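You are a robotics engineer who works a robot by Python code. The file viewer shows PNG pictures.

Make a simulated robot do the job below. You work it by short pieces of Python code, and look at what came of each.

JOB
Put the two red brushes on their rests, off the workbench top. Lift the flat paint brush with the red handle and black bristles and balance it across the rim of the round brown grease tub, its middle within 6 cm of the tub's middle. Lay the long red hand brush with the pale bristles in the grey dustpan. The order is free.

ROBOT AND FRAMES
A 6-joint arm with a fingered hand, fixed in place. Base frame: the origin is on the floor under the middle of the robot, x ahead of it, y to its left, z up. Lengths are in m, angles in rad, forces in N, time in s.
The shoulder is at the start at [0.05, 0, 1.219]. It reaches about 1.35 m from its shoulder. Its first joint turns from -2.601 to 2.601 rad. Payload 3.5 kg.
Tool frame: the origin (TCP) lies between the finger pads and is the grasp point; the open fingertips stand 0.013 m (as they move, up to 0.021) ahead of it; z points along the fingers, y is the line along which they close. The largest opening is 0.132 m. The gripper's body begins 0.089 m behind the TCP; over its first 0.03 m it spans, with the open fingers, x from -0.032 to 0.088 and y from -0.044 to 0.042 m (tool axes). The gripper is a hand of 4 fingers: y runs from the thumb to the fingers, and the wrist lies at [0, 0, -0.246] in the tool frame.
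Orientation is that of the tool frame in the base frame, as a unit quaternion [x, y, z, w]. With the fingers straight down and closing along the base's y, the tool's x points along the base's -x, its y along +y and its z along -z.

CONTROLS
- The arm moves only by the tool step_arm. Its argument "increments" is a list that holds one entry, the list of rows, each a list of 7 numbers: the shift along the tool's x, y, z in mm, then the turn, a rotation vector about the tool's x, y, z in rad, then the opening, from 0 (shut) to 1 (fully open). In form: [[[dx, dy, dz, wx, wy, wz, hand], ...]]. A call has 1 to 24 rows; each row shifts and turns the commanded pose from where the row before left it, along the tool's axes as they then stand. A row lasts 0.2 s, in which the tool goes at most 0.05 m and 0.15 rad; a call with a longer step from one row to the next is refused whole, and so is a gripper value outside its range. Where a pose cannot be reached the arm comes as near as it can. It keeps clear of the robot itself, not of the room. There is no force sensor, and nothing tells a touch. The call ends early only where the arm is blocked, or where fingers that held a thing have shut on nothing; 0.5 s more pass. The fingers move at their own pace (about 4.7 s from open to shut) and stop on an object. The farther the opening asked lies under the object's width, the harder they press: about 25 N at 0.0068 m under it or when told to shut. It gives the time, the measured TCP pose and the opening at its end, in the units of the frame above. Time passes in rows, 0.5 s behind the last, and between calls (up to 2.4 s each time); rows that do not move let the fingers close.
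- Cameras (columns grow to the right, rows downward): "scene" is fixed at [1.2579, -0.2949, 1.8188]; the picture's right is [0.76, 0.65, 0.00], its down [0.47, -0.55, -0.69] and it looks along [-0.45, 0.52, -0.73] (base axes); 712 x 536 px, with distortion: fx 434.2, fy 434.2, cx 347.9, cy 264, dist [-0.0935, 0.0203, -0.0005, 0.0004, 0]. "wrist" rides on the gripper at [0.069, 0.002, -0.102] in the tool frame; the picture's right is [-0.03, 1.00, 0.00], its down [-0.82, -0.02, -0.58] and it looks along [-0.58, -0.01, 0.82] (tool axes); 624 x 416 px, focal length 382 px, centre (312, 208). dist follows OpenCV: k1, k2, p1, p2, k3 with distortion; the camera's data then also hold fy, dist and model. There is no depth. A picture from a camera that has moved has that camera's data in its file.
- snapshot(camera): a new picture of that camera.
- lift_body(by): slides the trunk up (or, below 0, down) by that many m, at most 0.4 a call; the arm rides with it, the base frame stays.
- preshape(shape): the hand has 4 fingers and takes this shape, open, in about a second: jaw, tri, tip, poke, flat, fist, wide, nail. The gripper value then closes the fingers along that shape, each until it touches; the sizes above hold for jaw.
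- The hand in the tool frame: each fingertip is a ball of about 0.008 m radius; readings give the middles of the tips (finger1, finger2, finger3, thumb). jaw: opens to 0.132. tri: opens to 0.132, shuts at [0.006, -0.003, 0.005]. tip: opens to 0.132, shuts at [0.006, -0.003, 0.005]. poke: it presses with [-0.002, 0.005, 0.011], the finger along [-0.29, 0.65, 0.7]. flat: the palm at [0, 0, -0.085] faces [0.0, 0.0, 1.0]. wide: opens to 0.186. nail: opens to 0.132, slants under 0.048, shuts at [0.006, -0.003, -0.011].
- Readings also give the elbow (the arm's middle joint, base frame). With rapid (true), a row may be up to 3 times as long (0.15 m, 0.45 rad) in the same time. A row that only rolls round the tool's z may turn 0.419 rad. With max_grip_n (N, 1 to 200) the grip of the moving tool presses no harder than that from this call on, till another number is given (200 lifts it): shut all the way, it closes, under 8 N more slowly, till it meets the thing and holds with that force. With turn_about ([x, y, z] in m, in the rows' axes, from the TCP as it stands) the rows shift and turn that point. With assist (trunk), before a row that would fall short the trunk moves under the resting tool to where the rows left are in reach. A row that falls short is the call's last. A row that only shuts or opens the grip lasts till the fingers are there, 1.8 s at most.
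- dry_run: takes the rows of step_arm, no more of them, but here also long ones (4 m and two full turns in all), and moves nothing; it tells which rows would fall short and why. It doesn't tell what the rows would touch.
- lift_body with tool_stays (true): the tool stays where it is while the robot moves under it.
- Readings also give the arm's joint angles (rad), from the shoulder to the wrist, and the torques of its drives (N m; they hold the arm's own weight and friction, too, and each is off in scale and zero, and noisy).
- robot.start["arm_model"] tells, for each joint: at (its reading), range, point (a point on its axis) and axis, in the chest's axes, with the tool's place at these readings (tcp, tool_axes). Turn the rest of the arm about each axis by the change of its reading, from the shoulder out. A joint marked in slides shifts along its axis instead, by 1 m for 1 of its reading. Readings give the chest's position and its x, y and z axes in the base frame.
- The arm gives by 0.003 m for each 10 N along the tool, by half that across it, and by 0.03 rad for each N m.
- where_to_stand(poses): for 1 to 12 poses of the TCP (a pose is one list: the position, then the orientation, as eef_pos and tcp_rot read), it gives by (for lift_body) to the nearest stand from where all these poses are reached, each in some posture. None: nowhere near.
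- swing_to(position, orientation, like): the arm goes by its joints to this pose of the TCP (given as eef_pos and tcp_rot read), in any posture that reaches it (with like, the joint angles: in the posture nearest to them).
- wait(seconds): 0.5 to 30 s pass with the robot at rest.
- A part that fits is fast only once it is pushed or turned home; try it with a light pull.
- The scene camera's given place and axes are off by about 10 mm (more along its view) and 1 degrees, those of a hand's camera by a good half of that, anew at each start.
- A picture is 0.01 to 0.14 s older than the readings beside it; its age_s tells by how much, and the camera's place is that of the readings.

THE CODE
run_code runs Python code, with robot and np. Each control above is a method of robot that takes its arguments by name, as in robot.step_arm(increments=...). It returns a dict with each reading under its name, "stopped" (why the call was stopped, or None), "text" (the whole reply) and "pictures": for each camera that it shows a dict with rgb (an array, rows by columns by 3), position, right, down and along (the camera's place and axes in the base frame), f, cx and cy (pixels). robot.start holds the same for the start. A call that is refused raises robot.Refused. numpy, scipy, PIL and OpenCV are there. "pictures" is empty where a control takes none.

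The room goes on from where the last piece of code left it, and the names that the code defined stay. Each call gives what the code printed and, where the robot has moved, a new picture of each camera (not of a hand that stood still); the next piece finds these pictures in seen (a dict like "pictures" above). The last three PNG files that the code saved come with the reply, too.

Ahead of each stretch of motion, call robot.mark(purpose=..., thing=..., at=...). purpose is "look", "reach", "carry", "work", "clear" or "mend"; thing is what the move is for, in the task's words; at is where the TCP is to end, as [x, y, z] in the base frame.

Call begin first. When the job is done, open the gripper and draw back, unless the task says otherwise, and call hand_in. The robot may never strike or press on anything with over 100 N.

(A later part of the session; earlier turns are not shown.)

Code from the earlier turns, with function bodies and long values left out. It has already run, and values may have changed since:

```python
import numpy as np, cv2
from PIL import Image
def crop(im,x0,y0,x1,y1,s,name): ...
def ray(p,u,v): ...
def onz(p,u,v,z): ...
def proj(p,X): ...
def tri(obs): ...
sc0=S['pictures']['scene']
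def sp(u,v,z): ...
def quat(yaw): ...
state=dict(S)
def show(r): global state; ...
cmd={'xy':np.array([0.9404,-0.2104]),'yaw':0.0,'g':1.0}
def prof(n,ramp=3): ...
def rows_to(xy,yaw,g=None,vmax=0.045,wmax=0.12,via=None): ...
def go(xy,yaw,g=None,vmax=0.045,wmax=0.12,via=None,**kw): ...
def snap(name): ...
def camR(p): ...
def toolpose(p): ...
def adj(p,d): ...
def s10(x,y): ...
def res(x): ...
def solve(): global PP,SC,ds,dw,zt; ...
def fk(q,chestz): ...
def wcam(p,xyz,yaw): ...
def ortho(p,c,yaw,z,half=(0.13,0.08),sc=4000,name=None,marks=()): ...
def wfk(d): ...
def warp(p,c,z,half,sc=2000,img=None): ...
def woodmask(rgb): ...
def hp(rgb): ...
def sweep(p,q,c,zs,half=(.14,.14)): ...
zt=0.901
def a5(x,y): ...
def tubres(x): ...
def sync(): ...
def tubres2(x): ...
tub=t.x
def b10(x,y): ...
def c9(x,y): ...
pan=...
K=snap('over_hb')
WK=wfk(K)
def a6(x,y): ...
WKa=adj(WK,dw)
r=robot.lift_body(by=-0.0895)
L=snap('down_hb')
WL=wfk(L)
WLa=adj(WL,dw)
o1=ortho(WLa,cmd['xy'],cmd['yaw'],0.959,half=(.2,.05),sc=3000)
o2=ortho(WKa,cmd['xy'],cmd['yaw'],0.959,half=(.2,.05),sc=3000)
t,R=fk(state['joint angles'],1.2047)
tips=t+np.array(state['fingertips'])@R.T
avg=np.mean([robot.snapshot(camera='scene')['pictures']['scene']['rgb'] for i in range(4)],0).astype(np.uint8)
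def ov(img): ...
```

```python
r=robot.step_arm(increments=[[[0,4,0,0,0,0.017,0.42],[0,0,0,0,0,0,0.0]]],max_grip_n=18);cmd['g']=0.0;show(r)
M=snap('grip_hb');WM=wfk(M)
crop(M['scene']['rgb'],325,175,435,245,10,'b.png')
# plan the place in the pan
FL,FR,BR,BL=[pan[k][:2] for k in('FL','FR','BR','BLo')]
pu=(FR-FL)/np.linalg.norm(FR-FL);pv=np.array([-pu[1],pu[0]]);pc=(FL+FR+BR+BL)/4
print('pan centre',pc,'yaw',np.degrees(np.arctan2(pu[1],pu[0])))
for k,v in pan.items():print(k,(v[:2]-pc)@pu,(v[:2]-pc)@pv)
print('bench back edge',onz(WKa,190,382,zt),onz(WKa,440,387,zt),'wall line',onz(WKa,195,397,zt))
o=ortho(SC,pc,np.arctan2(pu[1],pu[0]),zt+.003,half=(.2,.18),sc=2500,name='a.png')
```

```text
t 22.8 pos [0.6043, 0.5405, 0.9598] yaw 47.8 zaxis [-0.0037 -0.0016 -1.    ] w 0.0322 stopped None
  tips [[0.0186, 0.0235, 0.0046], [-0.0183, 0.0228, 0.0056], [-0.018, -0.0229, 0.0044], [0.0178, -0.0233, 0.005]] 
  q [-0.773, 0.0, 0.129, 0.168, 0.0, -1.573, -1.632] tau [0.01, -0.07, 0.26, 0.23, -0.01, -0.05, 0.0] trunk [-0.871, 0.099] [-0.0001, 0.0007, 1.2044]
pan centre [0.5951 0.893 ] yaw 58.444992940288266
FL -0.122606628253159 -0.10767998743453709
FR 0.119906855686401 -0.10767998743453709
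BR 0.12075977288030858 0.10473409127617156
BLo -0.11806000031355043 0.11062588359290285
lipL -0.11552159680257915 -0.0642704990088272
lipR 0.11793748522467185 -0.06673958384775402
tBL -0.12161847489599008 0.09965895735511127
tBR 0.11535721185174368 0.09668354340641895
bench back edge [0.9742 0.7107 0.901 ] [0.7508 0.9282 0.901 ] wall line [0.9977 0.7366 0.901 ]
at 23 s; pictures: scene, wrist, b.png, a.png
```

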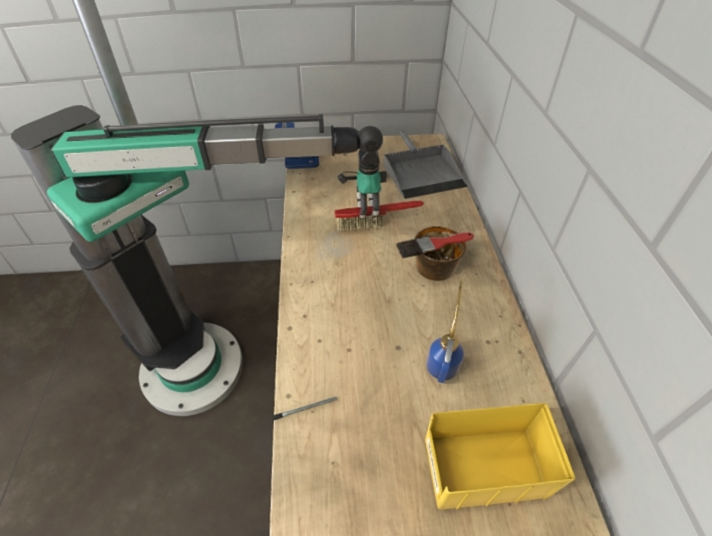

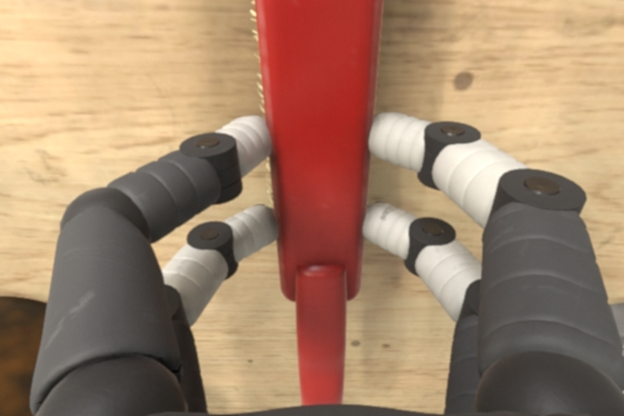

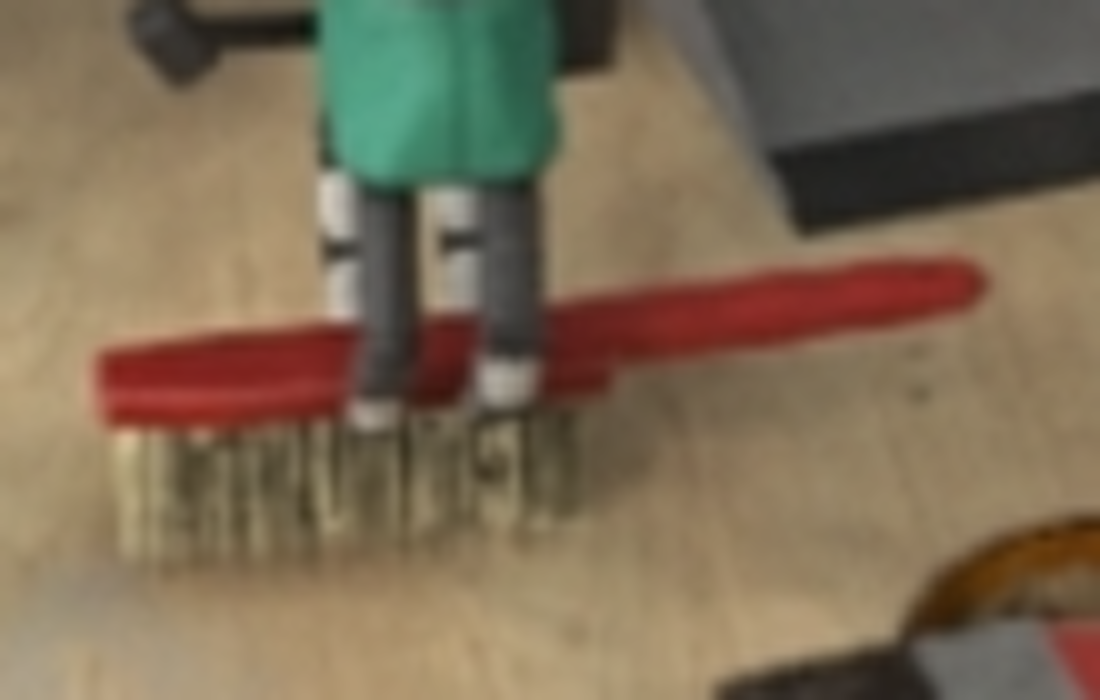

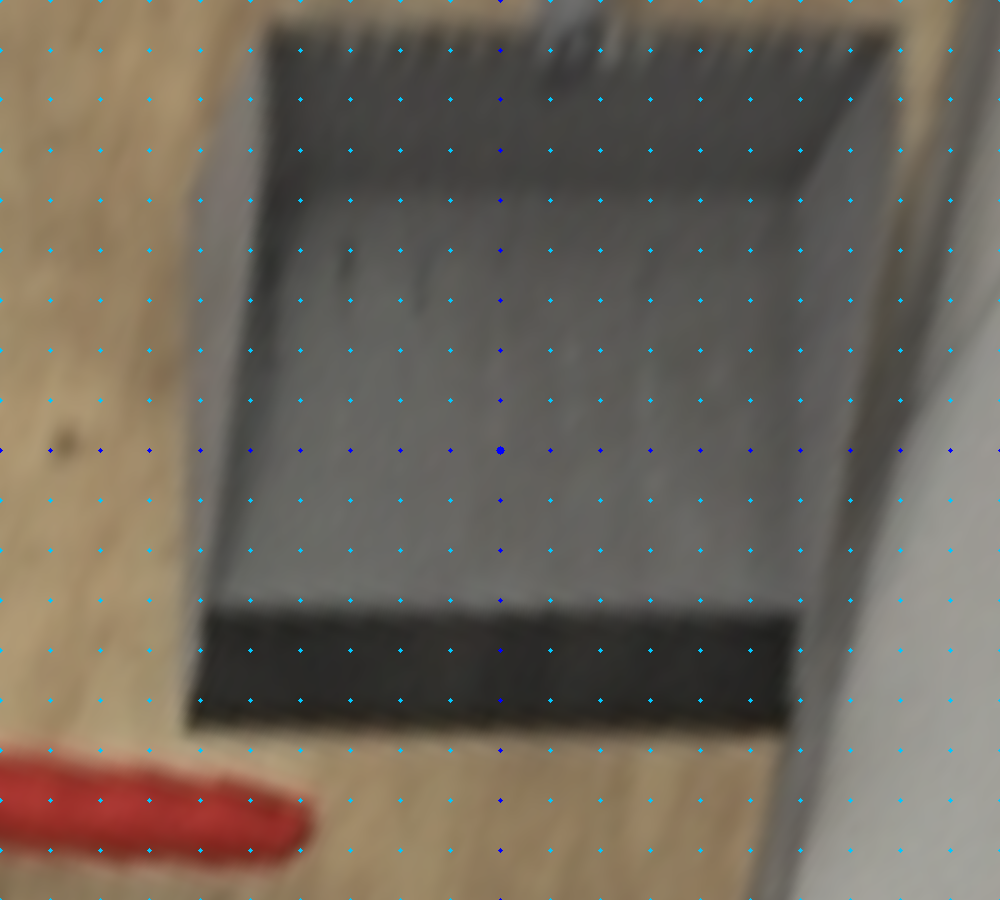

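```python
ang=np.radians(-53);yaw_pan=np.arctan2(pu[1],pu[0])+ang
uv=np.array([-0.087,0.075])+0.101*np.array([np.cos(ang),np.sin(ang)])
tgt=pc+uv[0]*pu+uv[1]*pv;print(tgt,np.degrees(yaw_pan))
robot.mark(purpose='carry',thing='long red hand brush into the grey dustpan',at=[float(tgt[0]),float(tgt[1]),0.962])
r=robot.lift_body(by=0.07);show(r)
N=snap('lift_hb')
crop(N['scene']['rgb'],310,120,490,270,6,'a.png')
```

```text
[0.5862 0.8677] 5.444992940288269
t 24.2 pos [0.6051, 0.5413, 1.0308] yaw 47.8 zaxis [-0.0037 -0.0016 -1.    ] w 0.0322 stopped None
  tips [[0.0186, 0.0235, 0.0046], [-0.0183, 0.0228, 0.0056], [-0.0178, -0.0227, 0.0053], [0.0178, -0.0233, 0.005]] 
  q [-0.773, 0.0, 0.129, 0.166, 0.0, -1.573, -1.632] tau [-0.18, -0.07, -0.09, 0.07, -0.03, -0.06, 0.01] trunk [-0.941, 0.029] [-0.0001, -0.0007, 1.2766]
at 24 s; pictures: scene, wrist, a.png
```

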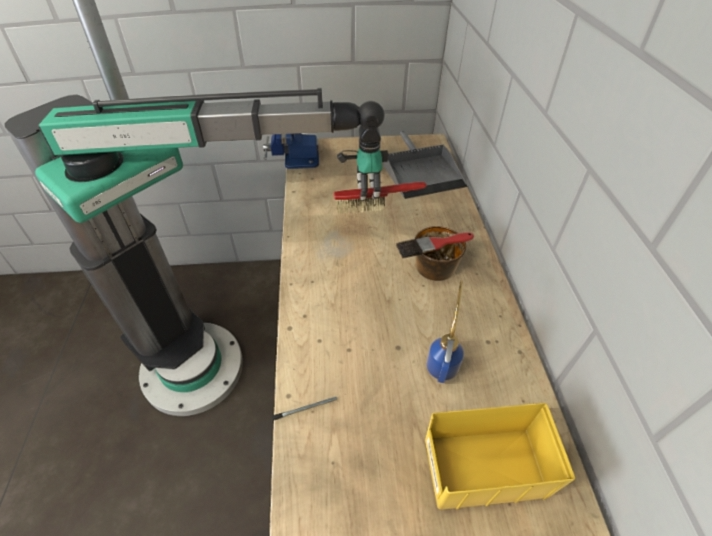

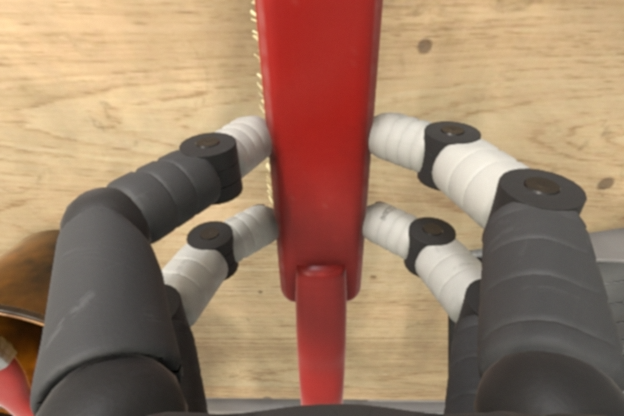

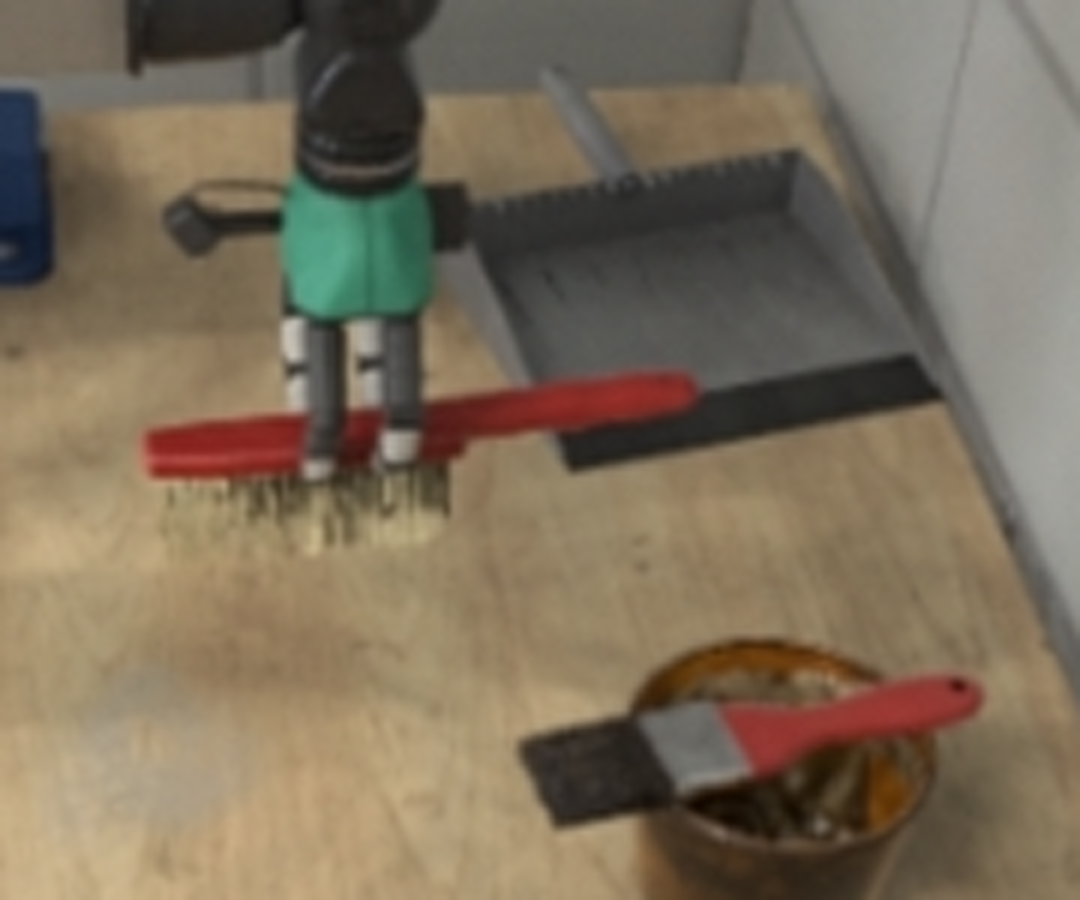

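```python
sync()
r=go(tgt,yaw_pan,0.0,vmax=0.035)
O=snap('over_pan');WO=wfk(O);WOa=adj(WO,dw)
crop(O['scene']['rgb'],360,100,490,220,8,'a.png')
o=ortho(WOa,pc,np.arctan2(pu[1],pu[0]),zt+.003,half=(.2,.2),sc=2500,name='b.png')
```

```text
sync {'xy': array([0.6047, 0.541 ]), 'yaw': 0.8343102944211187, 'g': 0.0} [0.6043 0.5408 1.0291]
t 27.0 pos [0.5865, 0.8684, 1.0305] yaw 5.73 zaxis [-0.0041  0.0018 -1.    ] w 0.0322 stopped None
  tips [[0.0186, 0.0235, 0.0046], [-0.0183, 0.0228, 0.0056], [-0.0181, -0.0237, 0.0044], [0.0178, -0.0233, 0.005]] 
  q [-1.016, 0.0, 0.253, 0.288, 0.005, -1.573, -0.653] tau [0.56, -0.07, -0.2, -0.36, 0.09, 0.05, -0.05] trunk [-0.941, 0.029] [-0.0002, -0.0007, 1.2766]
at 27 s; pictures: scene, wrist, a.png, b.png
```

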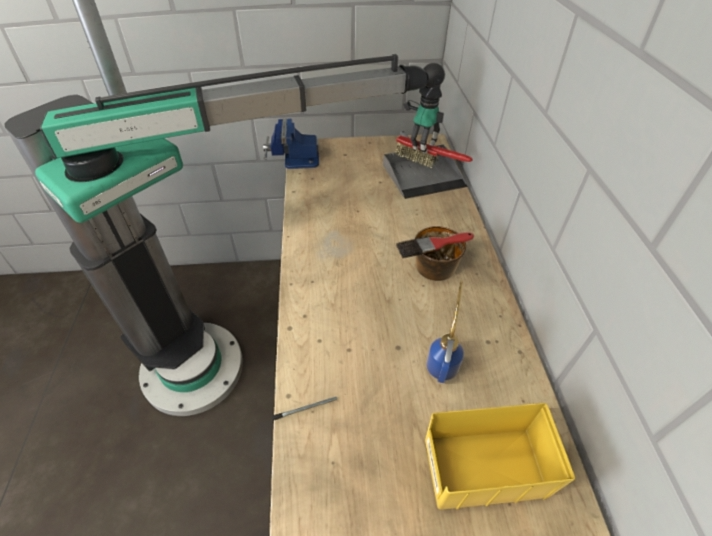

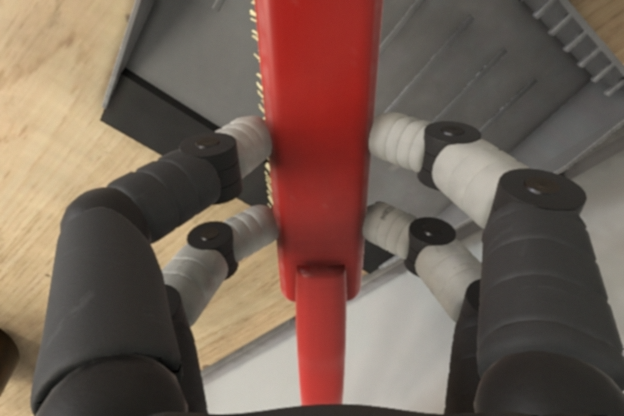

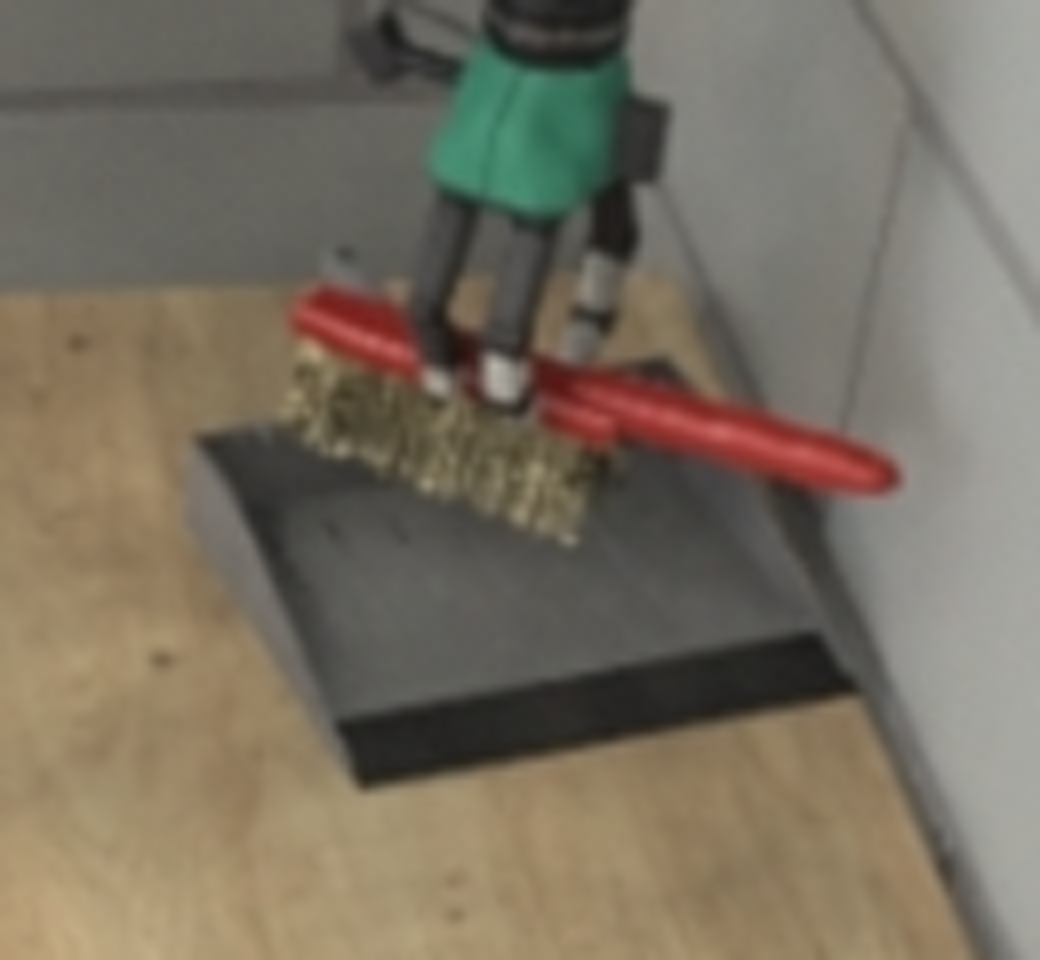

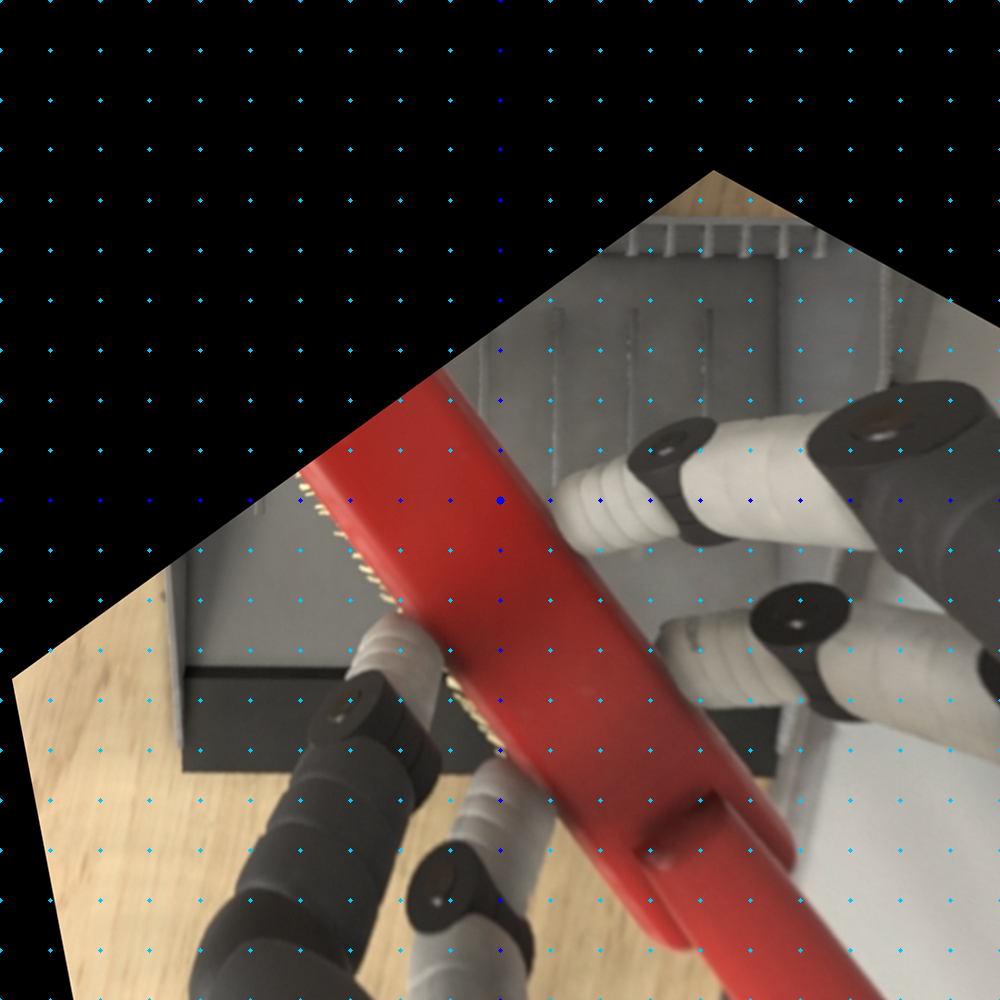

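```python
def puv(X):return np.array([(X[:2]-pc)@pu,(X[:2]-pc)@pv,X[2]])
def a8(x,y):return(360+x/8,100+y/8)
t,R=fk(state['joint angles'],1.2750)
print('tcp',puv(t))
print('scene head corners',puv(onz(SC,*a8(320,285),1.028)),puv(onz(SC,*a8(291,318),1.022)),'handle end',puv(onz(SC,*a8(902,476),1.038)))
print('scene bristle feet',puv(onz(SC,*a8(283,425),.972)),puv(onz(SC,*a8(572,544),.972)))
for n,x in dict(head_corner=[.101,.017,0],head_corner2=[.101,-.017,0],br_front=[-.047,-.021,0],handle=[-.182,0,0]).items():print(n,puv(t+R@x))
crop(O['wrist']['rgb'],470,0,624,120,7,'a.png')
print('teeth',[puv(onz(WOa,*q,zt+.05)) for q in((533,16),(549,33),(565,50),(580,66))],'wall top',puv(onz(WOa,590,37,zt+.052)))
print('corner',[ (puv(tri(o)[0]),tri(o)[1]) for o in ([(SC,*c9(645,310)),(WOa,591,82)],[(SC,*c9(318,707)),(WOa,101,120)],[(SC,*c9(292,632)),(WOa,121,73)])])
```

```text
tcp [-0.0257 -0.0057  1.0287]
scene head corners [-0.0727  0.0872  1.028 ] [-0.0916  0.074   1.022 ] handle end [ 0.0911 -0.1411  1.038 ]
scene bristle feet [-0.0945  0.0668  0.972 ] [-0.0105 -0.059   0.972 ]
head_corner [-0.0732  0.085   1.0293]
head_corner2 [-0.1003  0.0645  1.0292]
br_front [-0.0141 -0.0559  1.0284]
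handle [ 0.0843 -0.1507  1.0277]
teeth [array([0.0274, 0.0884, 0.951 ]), array([0.0396, 0.0884, 0.951 ]), array([0.0524, 0.0884, 0.951 ]), array([0.065 , 0.0884, 0.951 ])] wall top [0.0554 0.0982 0.953 ]
corner [(array([0.1123, 0.095 , 0.9093]), [array([-0.7,  0.5]), array([3.7, 3.5])]), (array([-0.1254, -0.1097,  0.9032]), [array([-0.5, -0. ]), array([1.8, 2. ])]), (array([-0.1222, -0.0697,  0.9097]), [array([-1. , -0.1]), array([4.3, 5.4])])]
at 27 s; pictures: a.png
```

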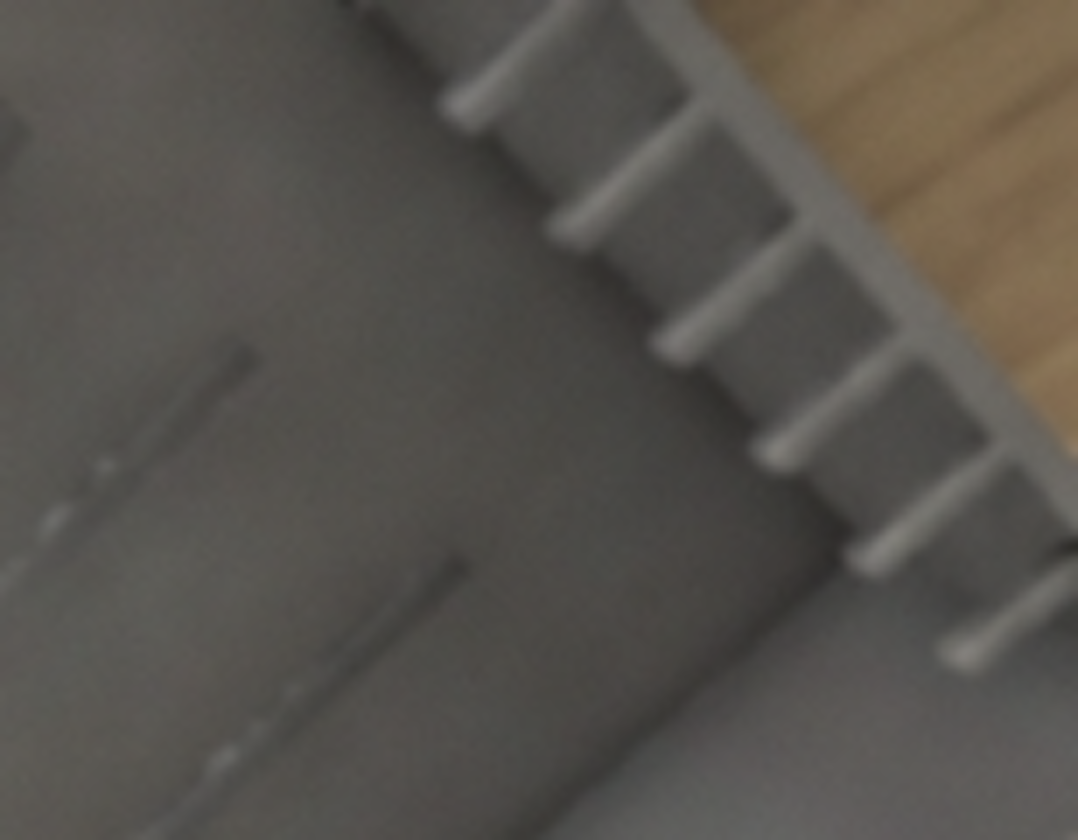

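```python
sync()
tgt=cmd['xy']-0.002*pu-0.003*pv
robot.mark(purpose='carry',thing='long red hand brush into the grey dustpan',at=[float(tgt[0]),float(tgt[1]),0.962])
r=go(tgt,cmd['yaw']+np.radians(3.5),0.0)
r=robot.lift_body(by=-0.066);show(r)
Pn=snap('in_pan');WP=wfk(Pn);WPa=adj(WP,dw)
crop(Pn['scene']['rgb'],360,100,490,220,8,'a.png')
o=ortho(WPa,pc,np.arctan2(pu[1],pu[0]),zt+.003,half=(.2,.2),sc=2500,name='b.png')
```

```text
sync {'xy': array([0.5865, 0.8682]), 'yaw': 0.09831912983149141, 'g': 0.0} [0.5865 0.868  1.0291]
t 28.2 pos [0.5874, 0.8639, 1.0312] yaw 8.83 zaxis [-0.0081  0.0014 -1.    ] w 0.0322 stopped None
  tips [[0.0186, 0.0235, 0.0046], [-0.0183, 0.0228, 0.0056], [-0.0181, -0.0237, 0.0044], [0.0178, -0.0233, 0.005]] 
  q [-1.012, 0.0, 0.251, 0.286, 0.005, -1.573, -0.712] tau [-0.25, -0.07, -0.09, 0.01, 0.02, -0.04, 0.0] trunk [-0.941, 0.029] [-0.0001, -0.0007, 1.2766]
t 29.5 pos [0.5874, 0.8632, 0.9641] yaw 8.83 zaxis [-0.0081  0.0014 -1.    ] w 0.0318 stopped None
  tips [[0.0186, 0.0235, 0.0046], [-0.0183, 0.0228, 0.0056], [-0.0184, -0.0237, 0.0052], [0.0178, -0.0233, 0.005]] 
  q [-1.012, 0.0, 0.251, 0.286, 0.005, -1.573, -0.712] tau [0.09, -0.06, 0.02, -0.21, 0.05, -0.08, -0.01] trunk [-0.875, 0.095] [-0.0001, 0.0003, 1.2101]
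at 30 s; pictures: scene, wrist, a.png, b.png
```

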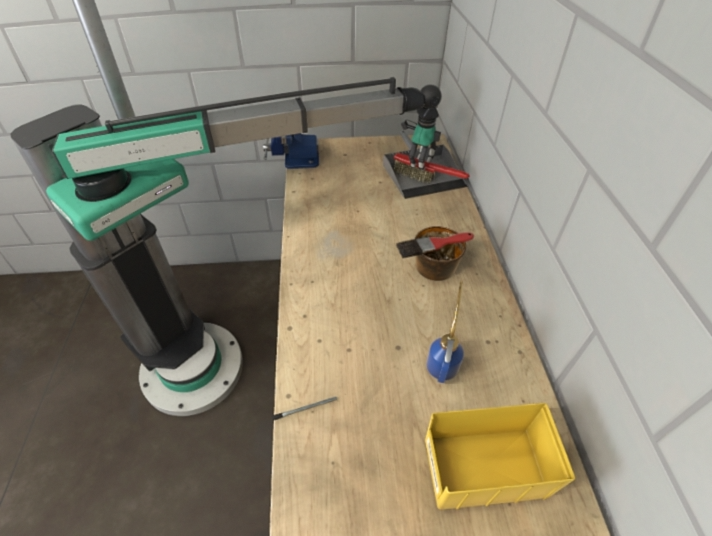

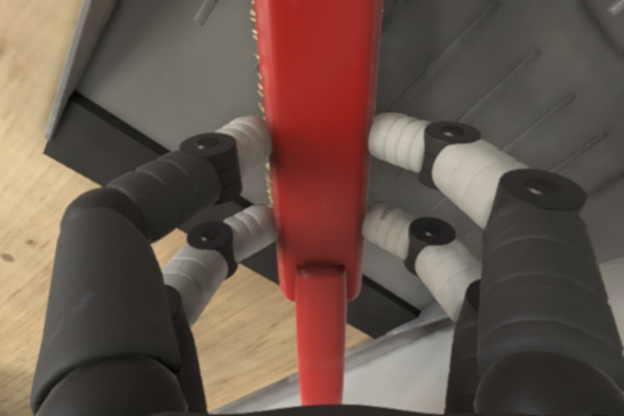

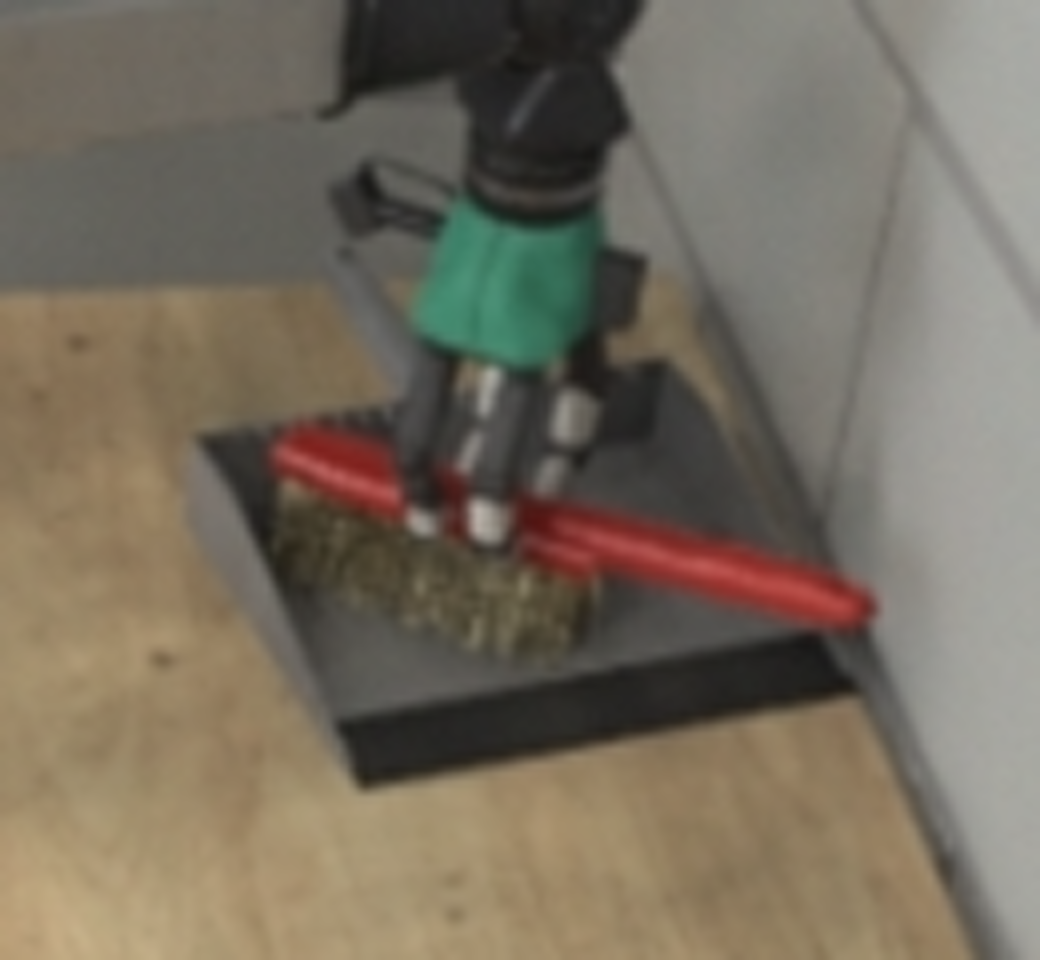

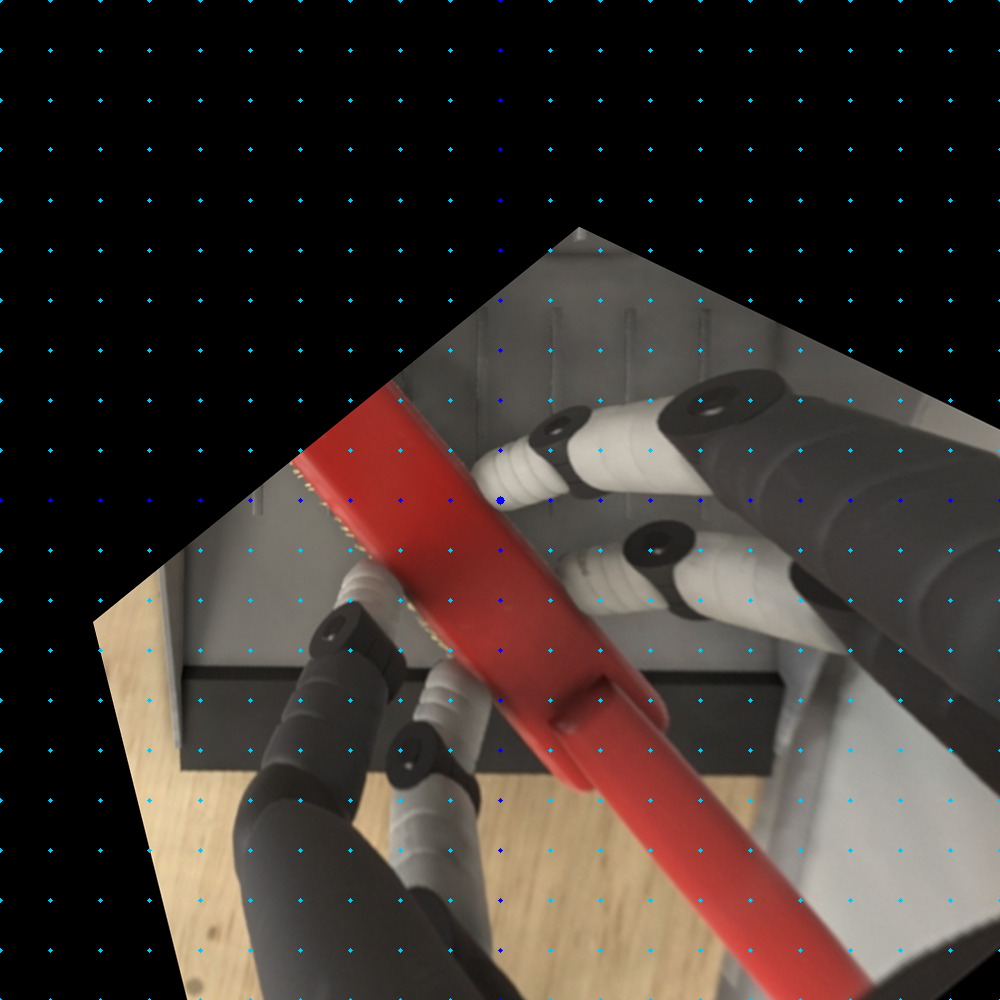

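```python
robot.mark(purpose='clear',thing='long red hand brush in the grey dustpan',at=[0.587,0.864,1.05])
r=robot.step_arm(increments=[[[0,0,0,0,0,0,0.55]]]);cmd['g']=0.55;show(r)
Q=snap('open_pan')
def redmid(rgb,row):
    a=rgb[row].astype(int);m=np.where((a[:,0]>a[:,1]*2)&(a[:,0]>70))[0];return (m.min(),m.max()) if len(m) else None
print([redmid(x['wrist']['rgb'],60) for x in(Pn,Q)])
m0,m1=redmid(Pn['wrist']['rgb'],60),redmid(Q['wrist']['rgb'],60)
assert r['width']>0.06 and m1 and abs(np.mean(m0)-np.mean(m1))<25
r=robot.lift_body(by=0.087);show(r)
U=snap('above_pan')
crop(U['scene']['rgb'],360,100,490,220,8,'a.png')
```

```text
t 30.9 pos [0.5874, 0.8632, 0.9644] yaw 8.83 zaxis [-0.0081  0.0014 -1.    ] w 0.0714 stopped None
  tips [[0.0185, 0.0447, 0.0047], [-0.018, 0.0438, 0.0047], [-0.0185, -0.0439, 0.0058], [0.0183, -0.0439, 0.0047]] 
  q [-1.012, 0.0, 0.251, 0.286, 0.005, -1.573, -0.712] tau [-0.08, -0.08, 0.01, 0.26, 0.02, -0.04, -0.01] trunk [-0.875, 0.095] [-0.0003, 0.0001, 1.2102]
[(np.int64(260), np.int64(374)), (np.int64(264), np.int64(376))]
t 32.2 pos [0.5878, 0.8628, 1.0535] yaw 8.83 zaxis [-0.0081  0.0014 -1.    ] w 0.0715 stopped None
  tips [[0.0185, 0.0447, 0.0047], [-0.018, 0.0438, 0.0047], [-0.0185, -0.0439, 0.0058], [0.0183, -0.0439, 0.0047]] 
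  q [-1.014, 0.0, 0.251, 0.286, 0.005, -1.573, -0.712] tau [-0.12, -0.09, 0.34, 0.12, -0.01, 0.0, -0.01] trunk [-0.962, 0.008] [0.0003, -0.001, 1.2989]
at 32 s; pictures: scene, wrist, a.png
```

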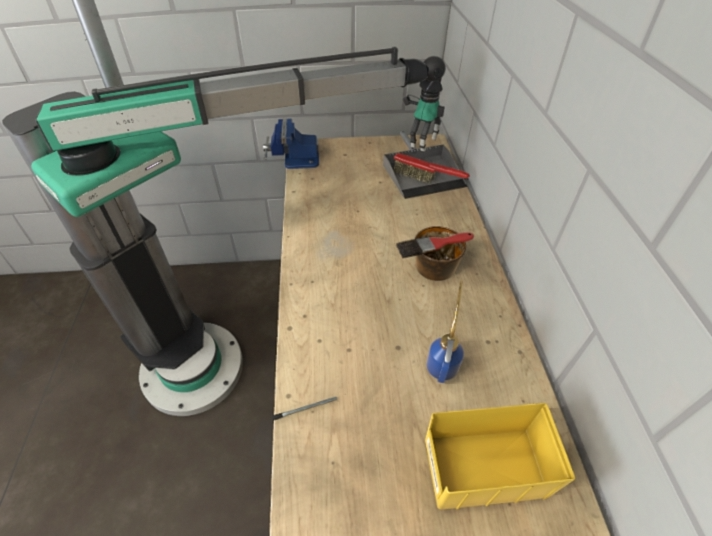

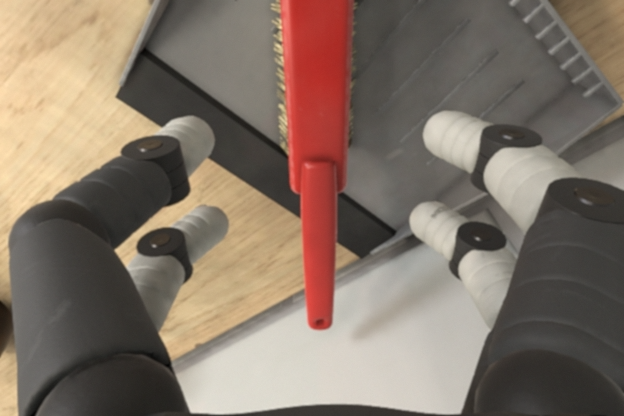

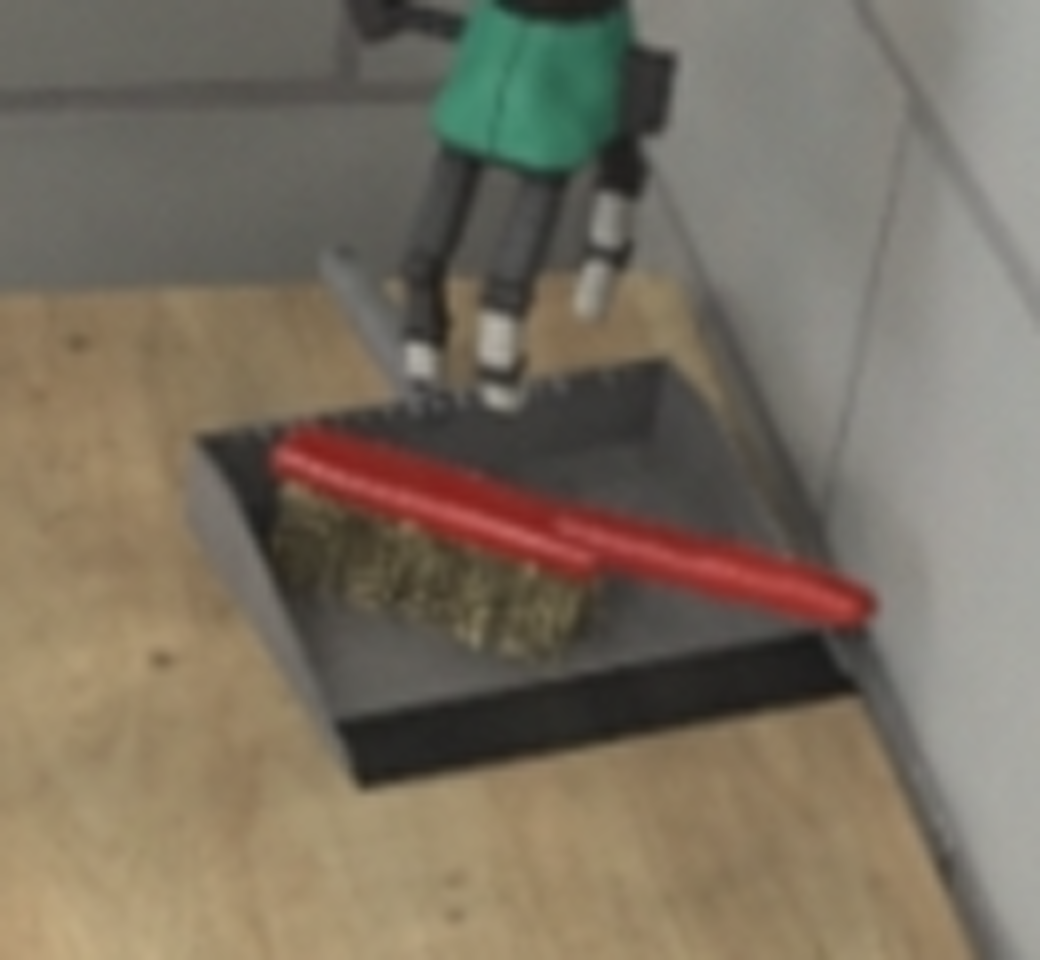

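```python
robot.mark(purpose='clear',thing='long red hand brush in the grey dustpan',at=[0.52,0.68,1.052])
sync()
r=go([0.52,0.68],cmd['yaw'],0.9,vmax=0.035)
V=snap('end')
crop(V['scene']['rgb'],310,130,490,290,6,'a.png')
Vs=adj(V['scene'],ds)
o1=ortho(Vs,tub[:2],np.radians(55.4),zt+tub[4]+0.008,half=(.15,.09),sc=3000,marks=[(tub[0],tub[1],.06)])
o2=ortho(adj(K['scene'],ds),tub[:2],np.radians(55.4),zt+tub[4]+0.008,half=(.15,.09),sc=3000,marks=[(tub[0],tub[1],.06)])
Image.fromarray(np.vstack([o1,o2])).save('b.png')
d=np.abs(V['scene']['rgb'].astype(int)-sc0['rgb'].astype(int)).sum(2)
Image.fromarray(np.clip(d*2,0,255).astype(np.uint8)).save('c.png')
```

```text
sync {'xy': array([0.5869, 0.8632]), 'yaw': 0.15531989397272103, 'g': 0.55} [0.5861 0.8636 1.0514]
t 34.6 pos [0.5203, 0.681, 1.0506] yaw 8.83 zaxis [-0.0081  0.0014 -1.    ] w 0.1192 stopped None
  tips [[0.0178, 0.0682, 0.0057], [-0.0179, 0.0667, 0.0055], [-0.0186, -0.0671, 0.0059], [0.018, -0.0673, 0.0053]] 
  q [-0.965, 0.0, 0.157, 0.19, 0.005, -1.573, -0.761] tau [-0.08, -0.07, 0.39, 0.31, 0.01, -0.11, 0.01] trunk [-0.962, 0.008] [-0.0003, 0.0003, 1.2976]
at 35 s; pictures: scene, wrist, a.png, b.png, c.png
```

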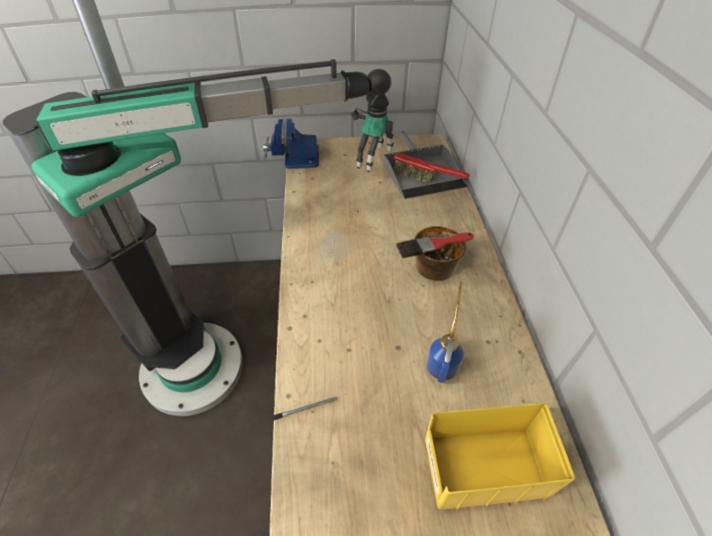

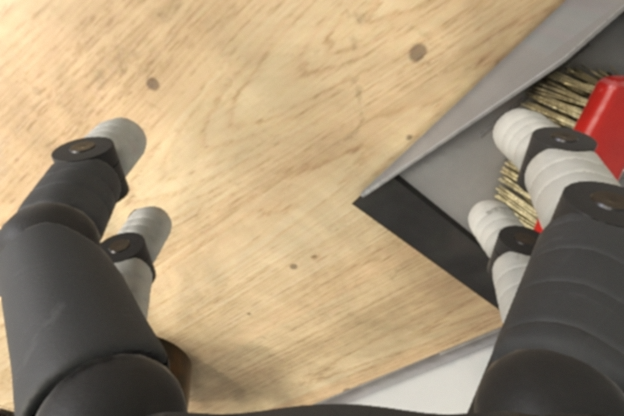

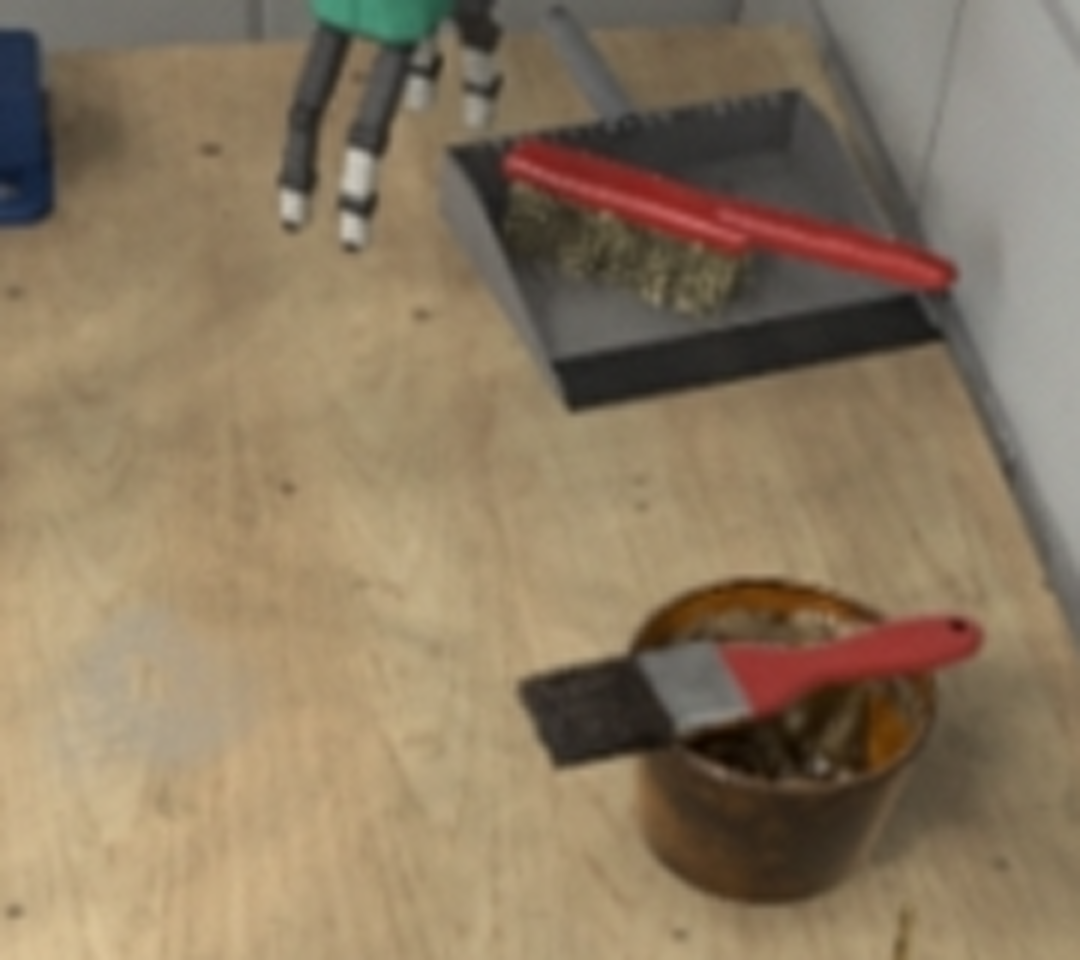

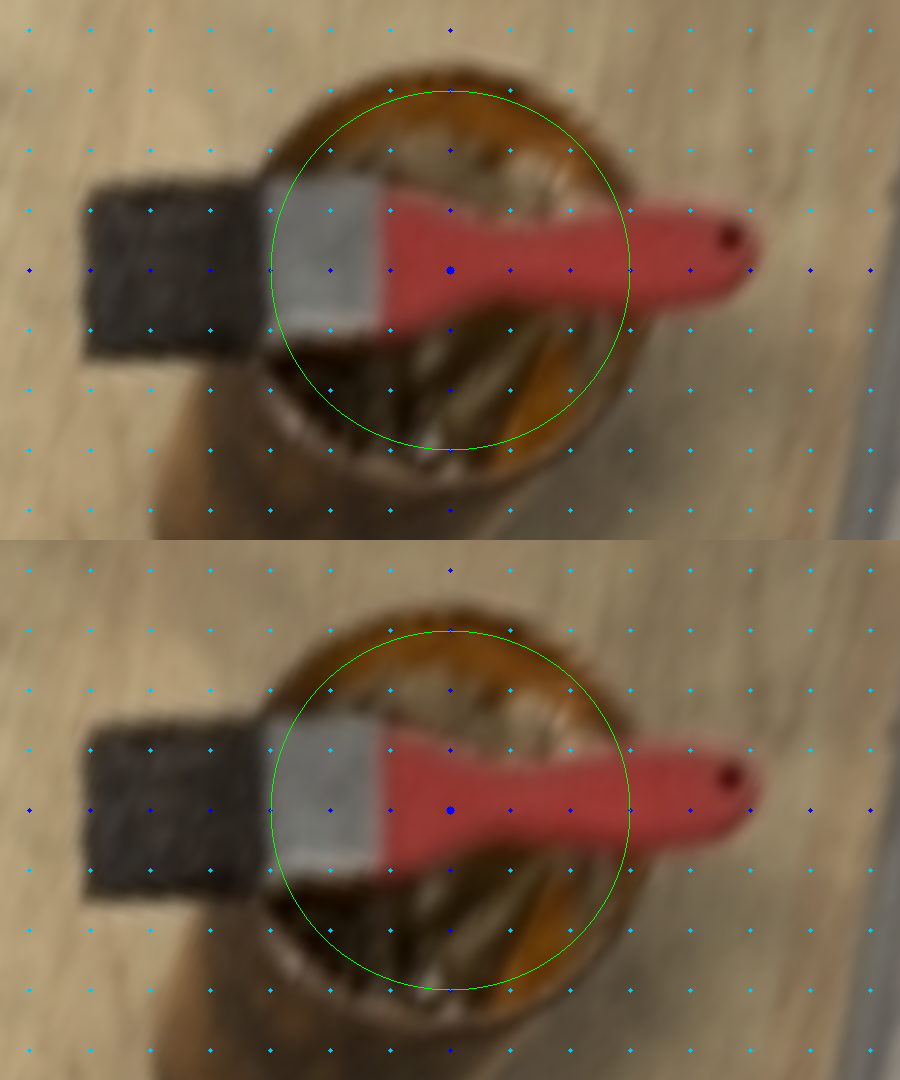

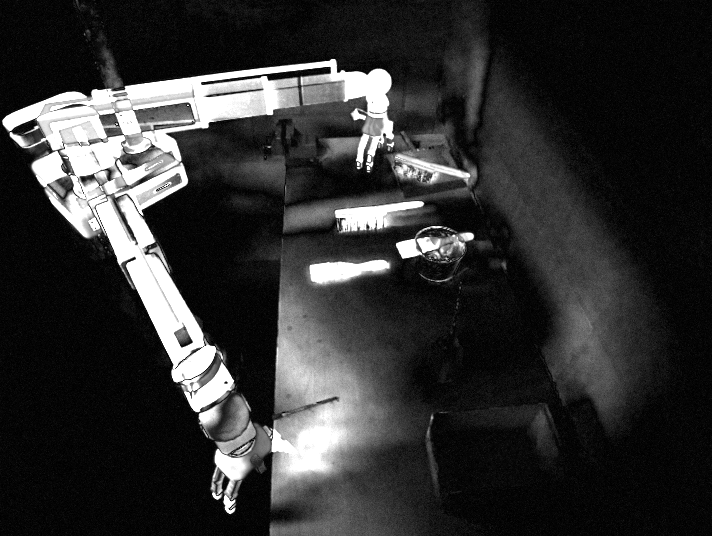

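Request:
hand_in()

```text
Handed in.
```

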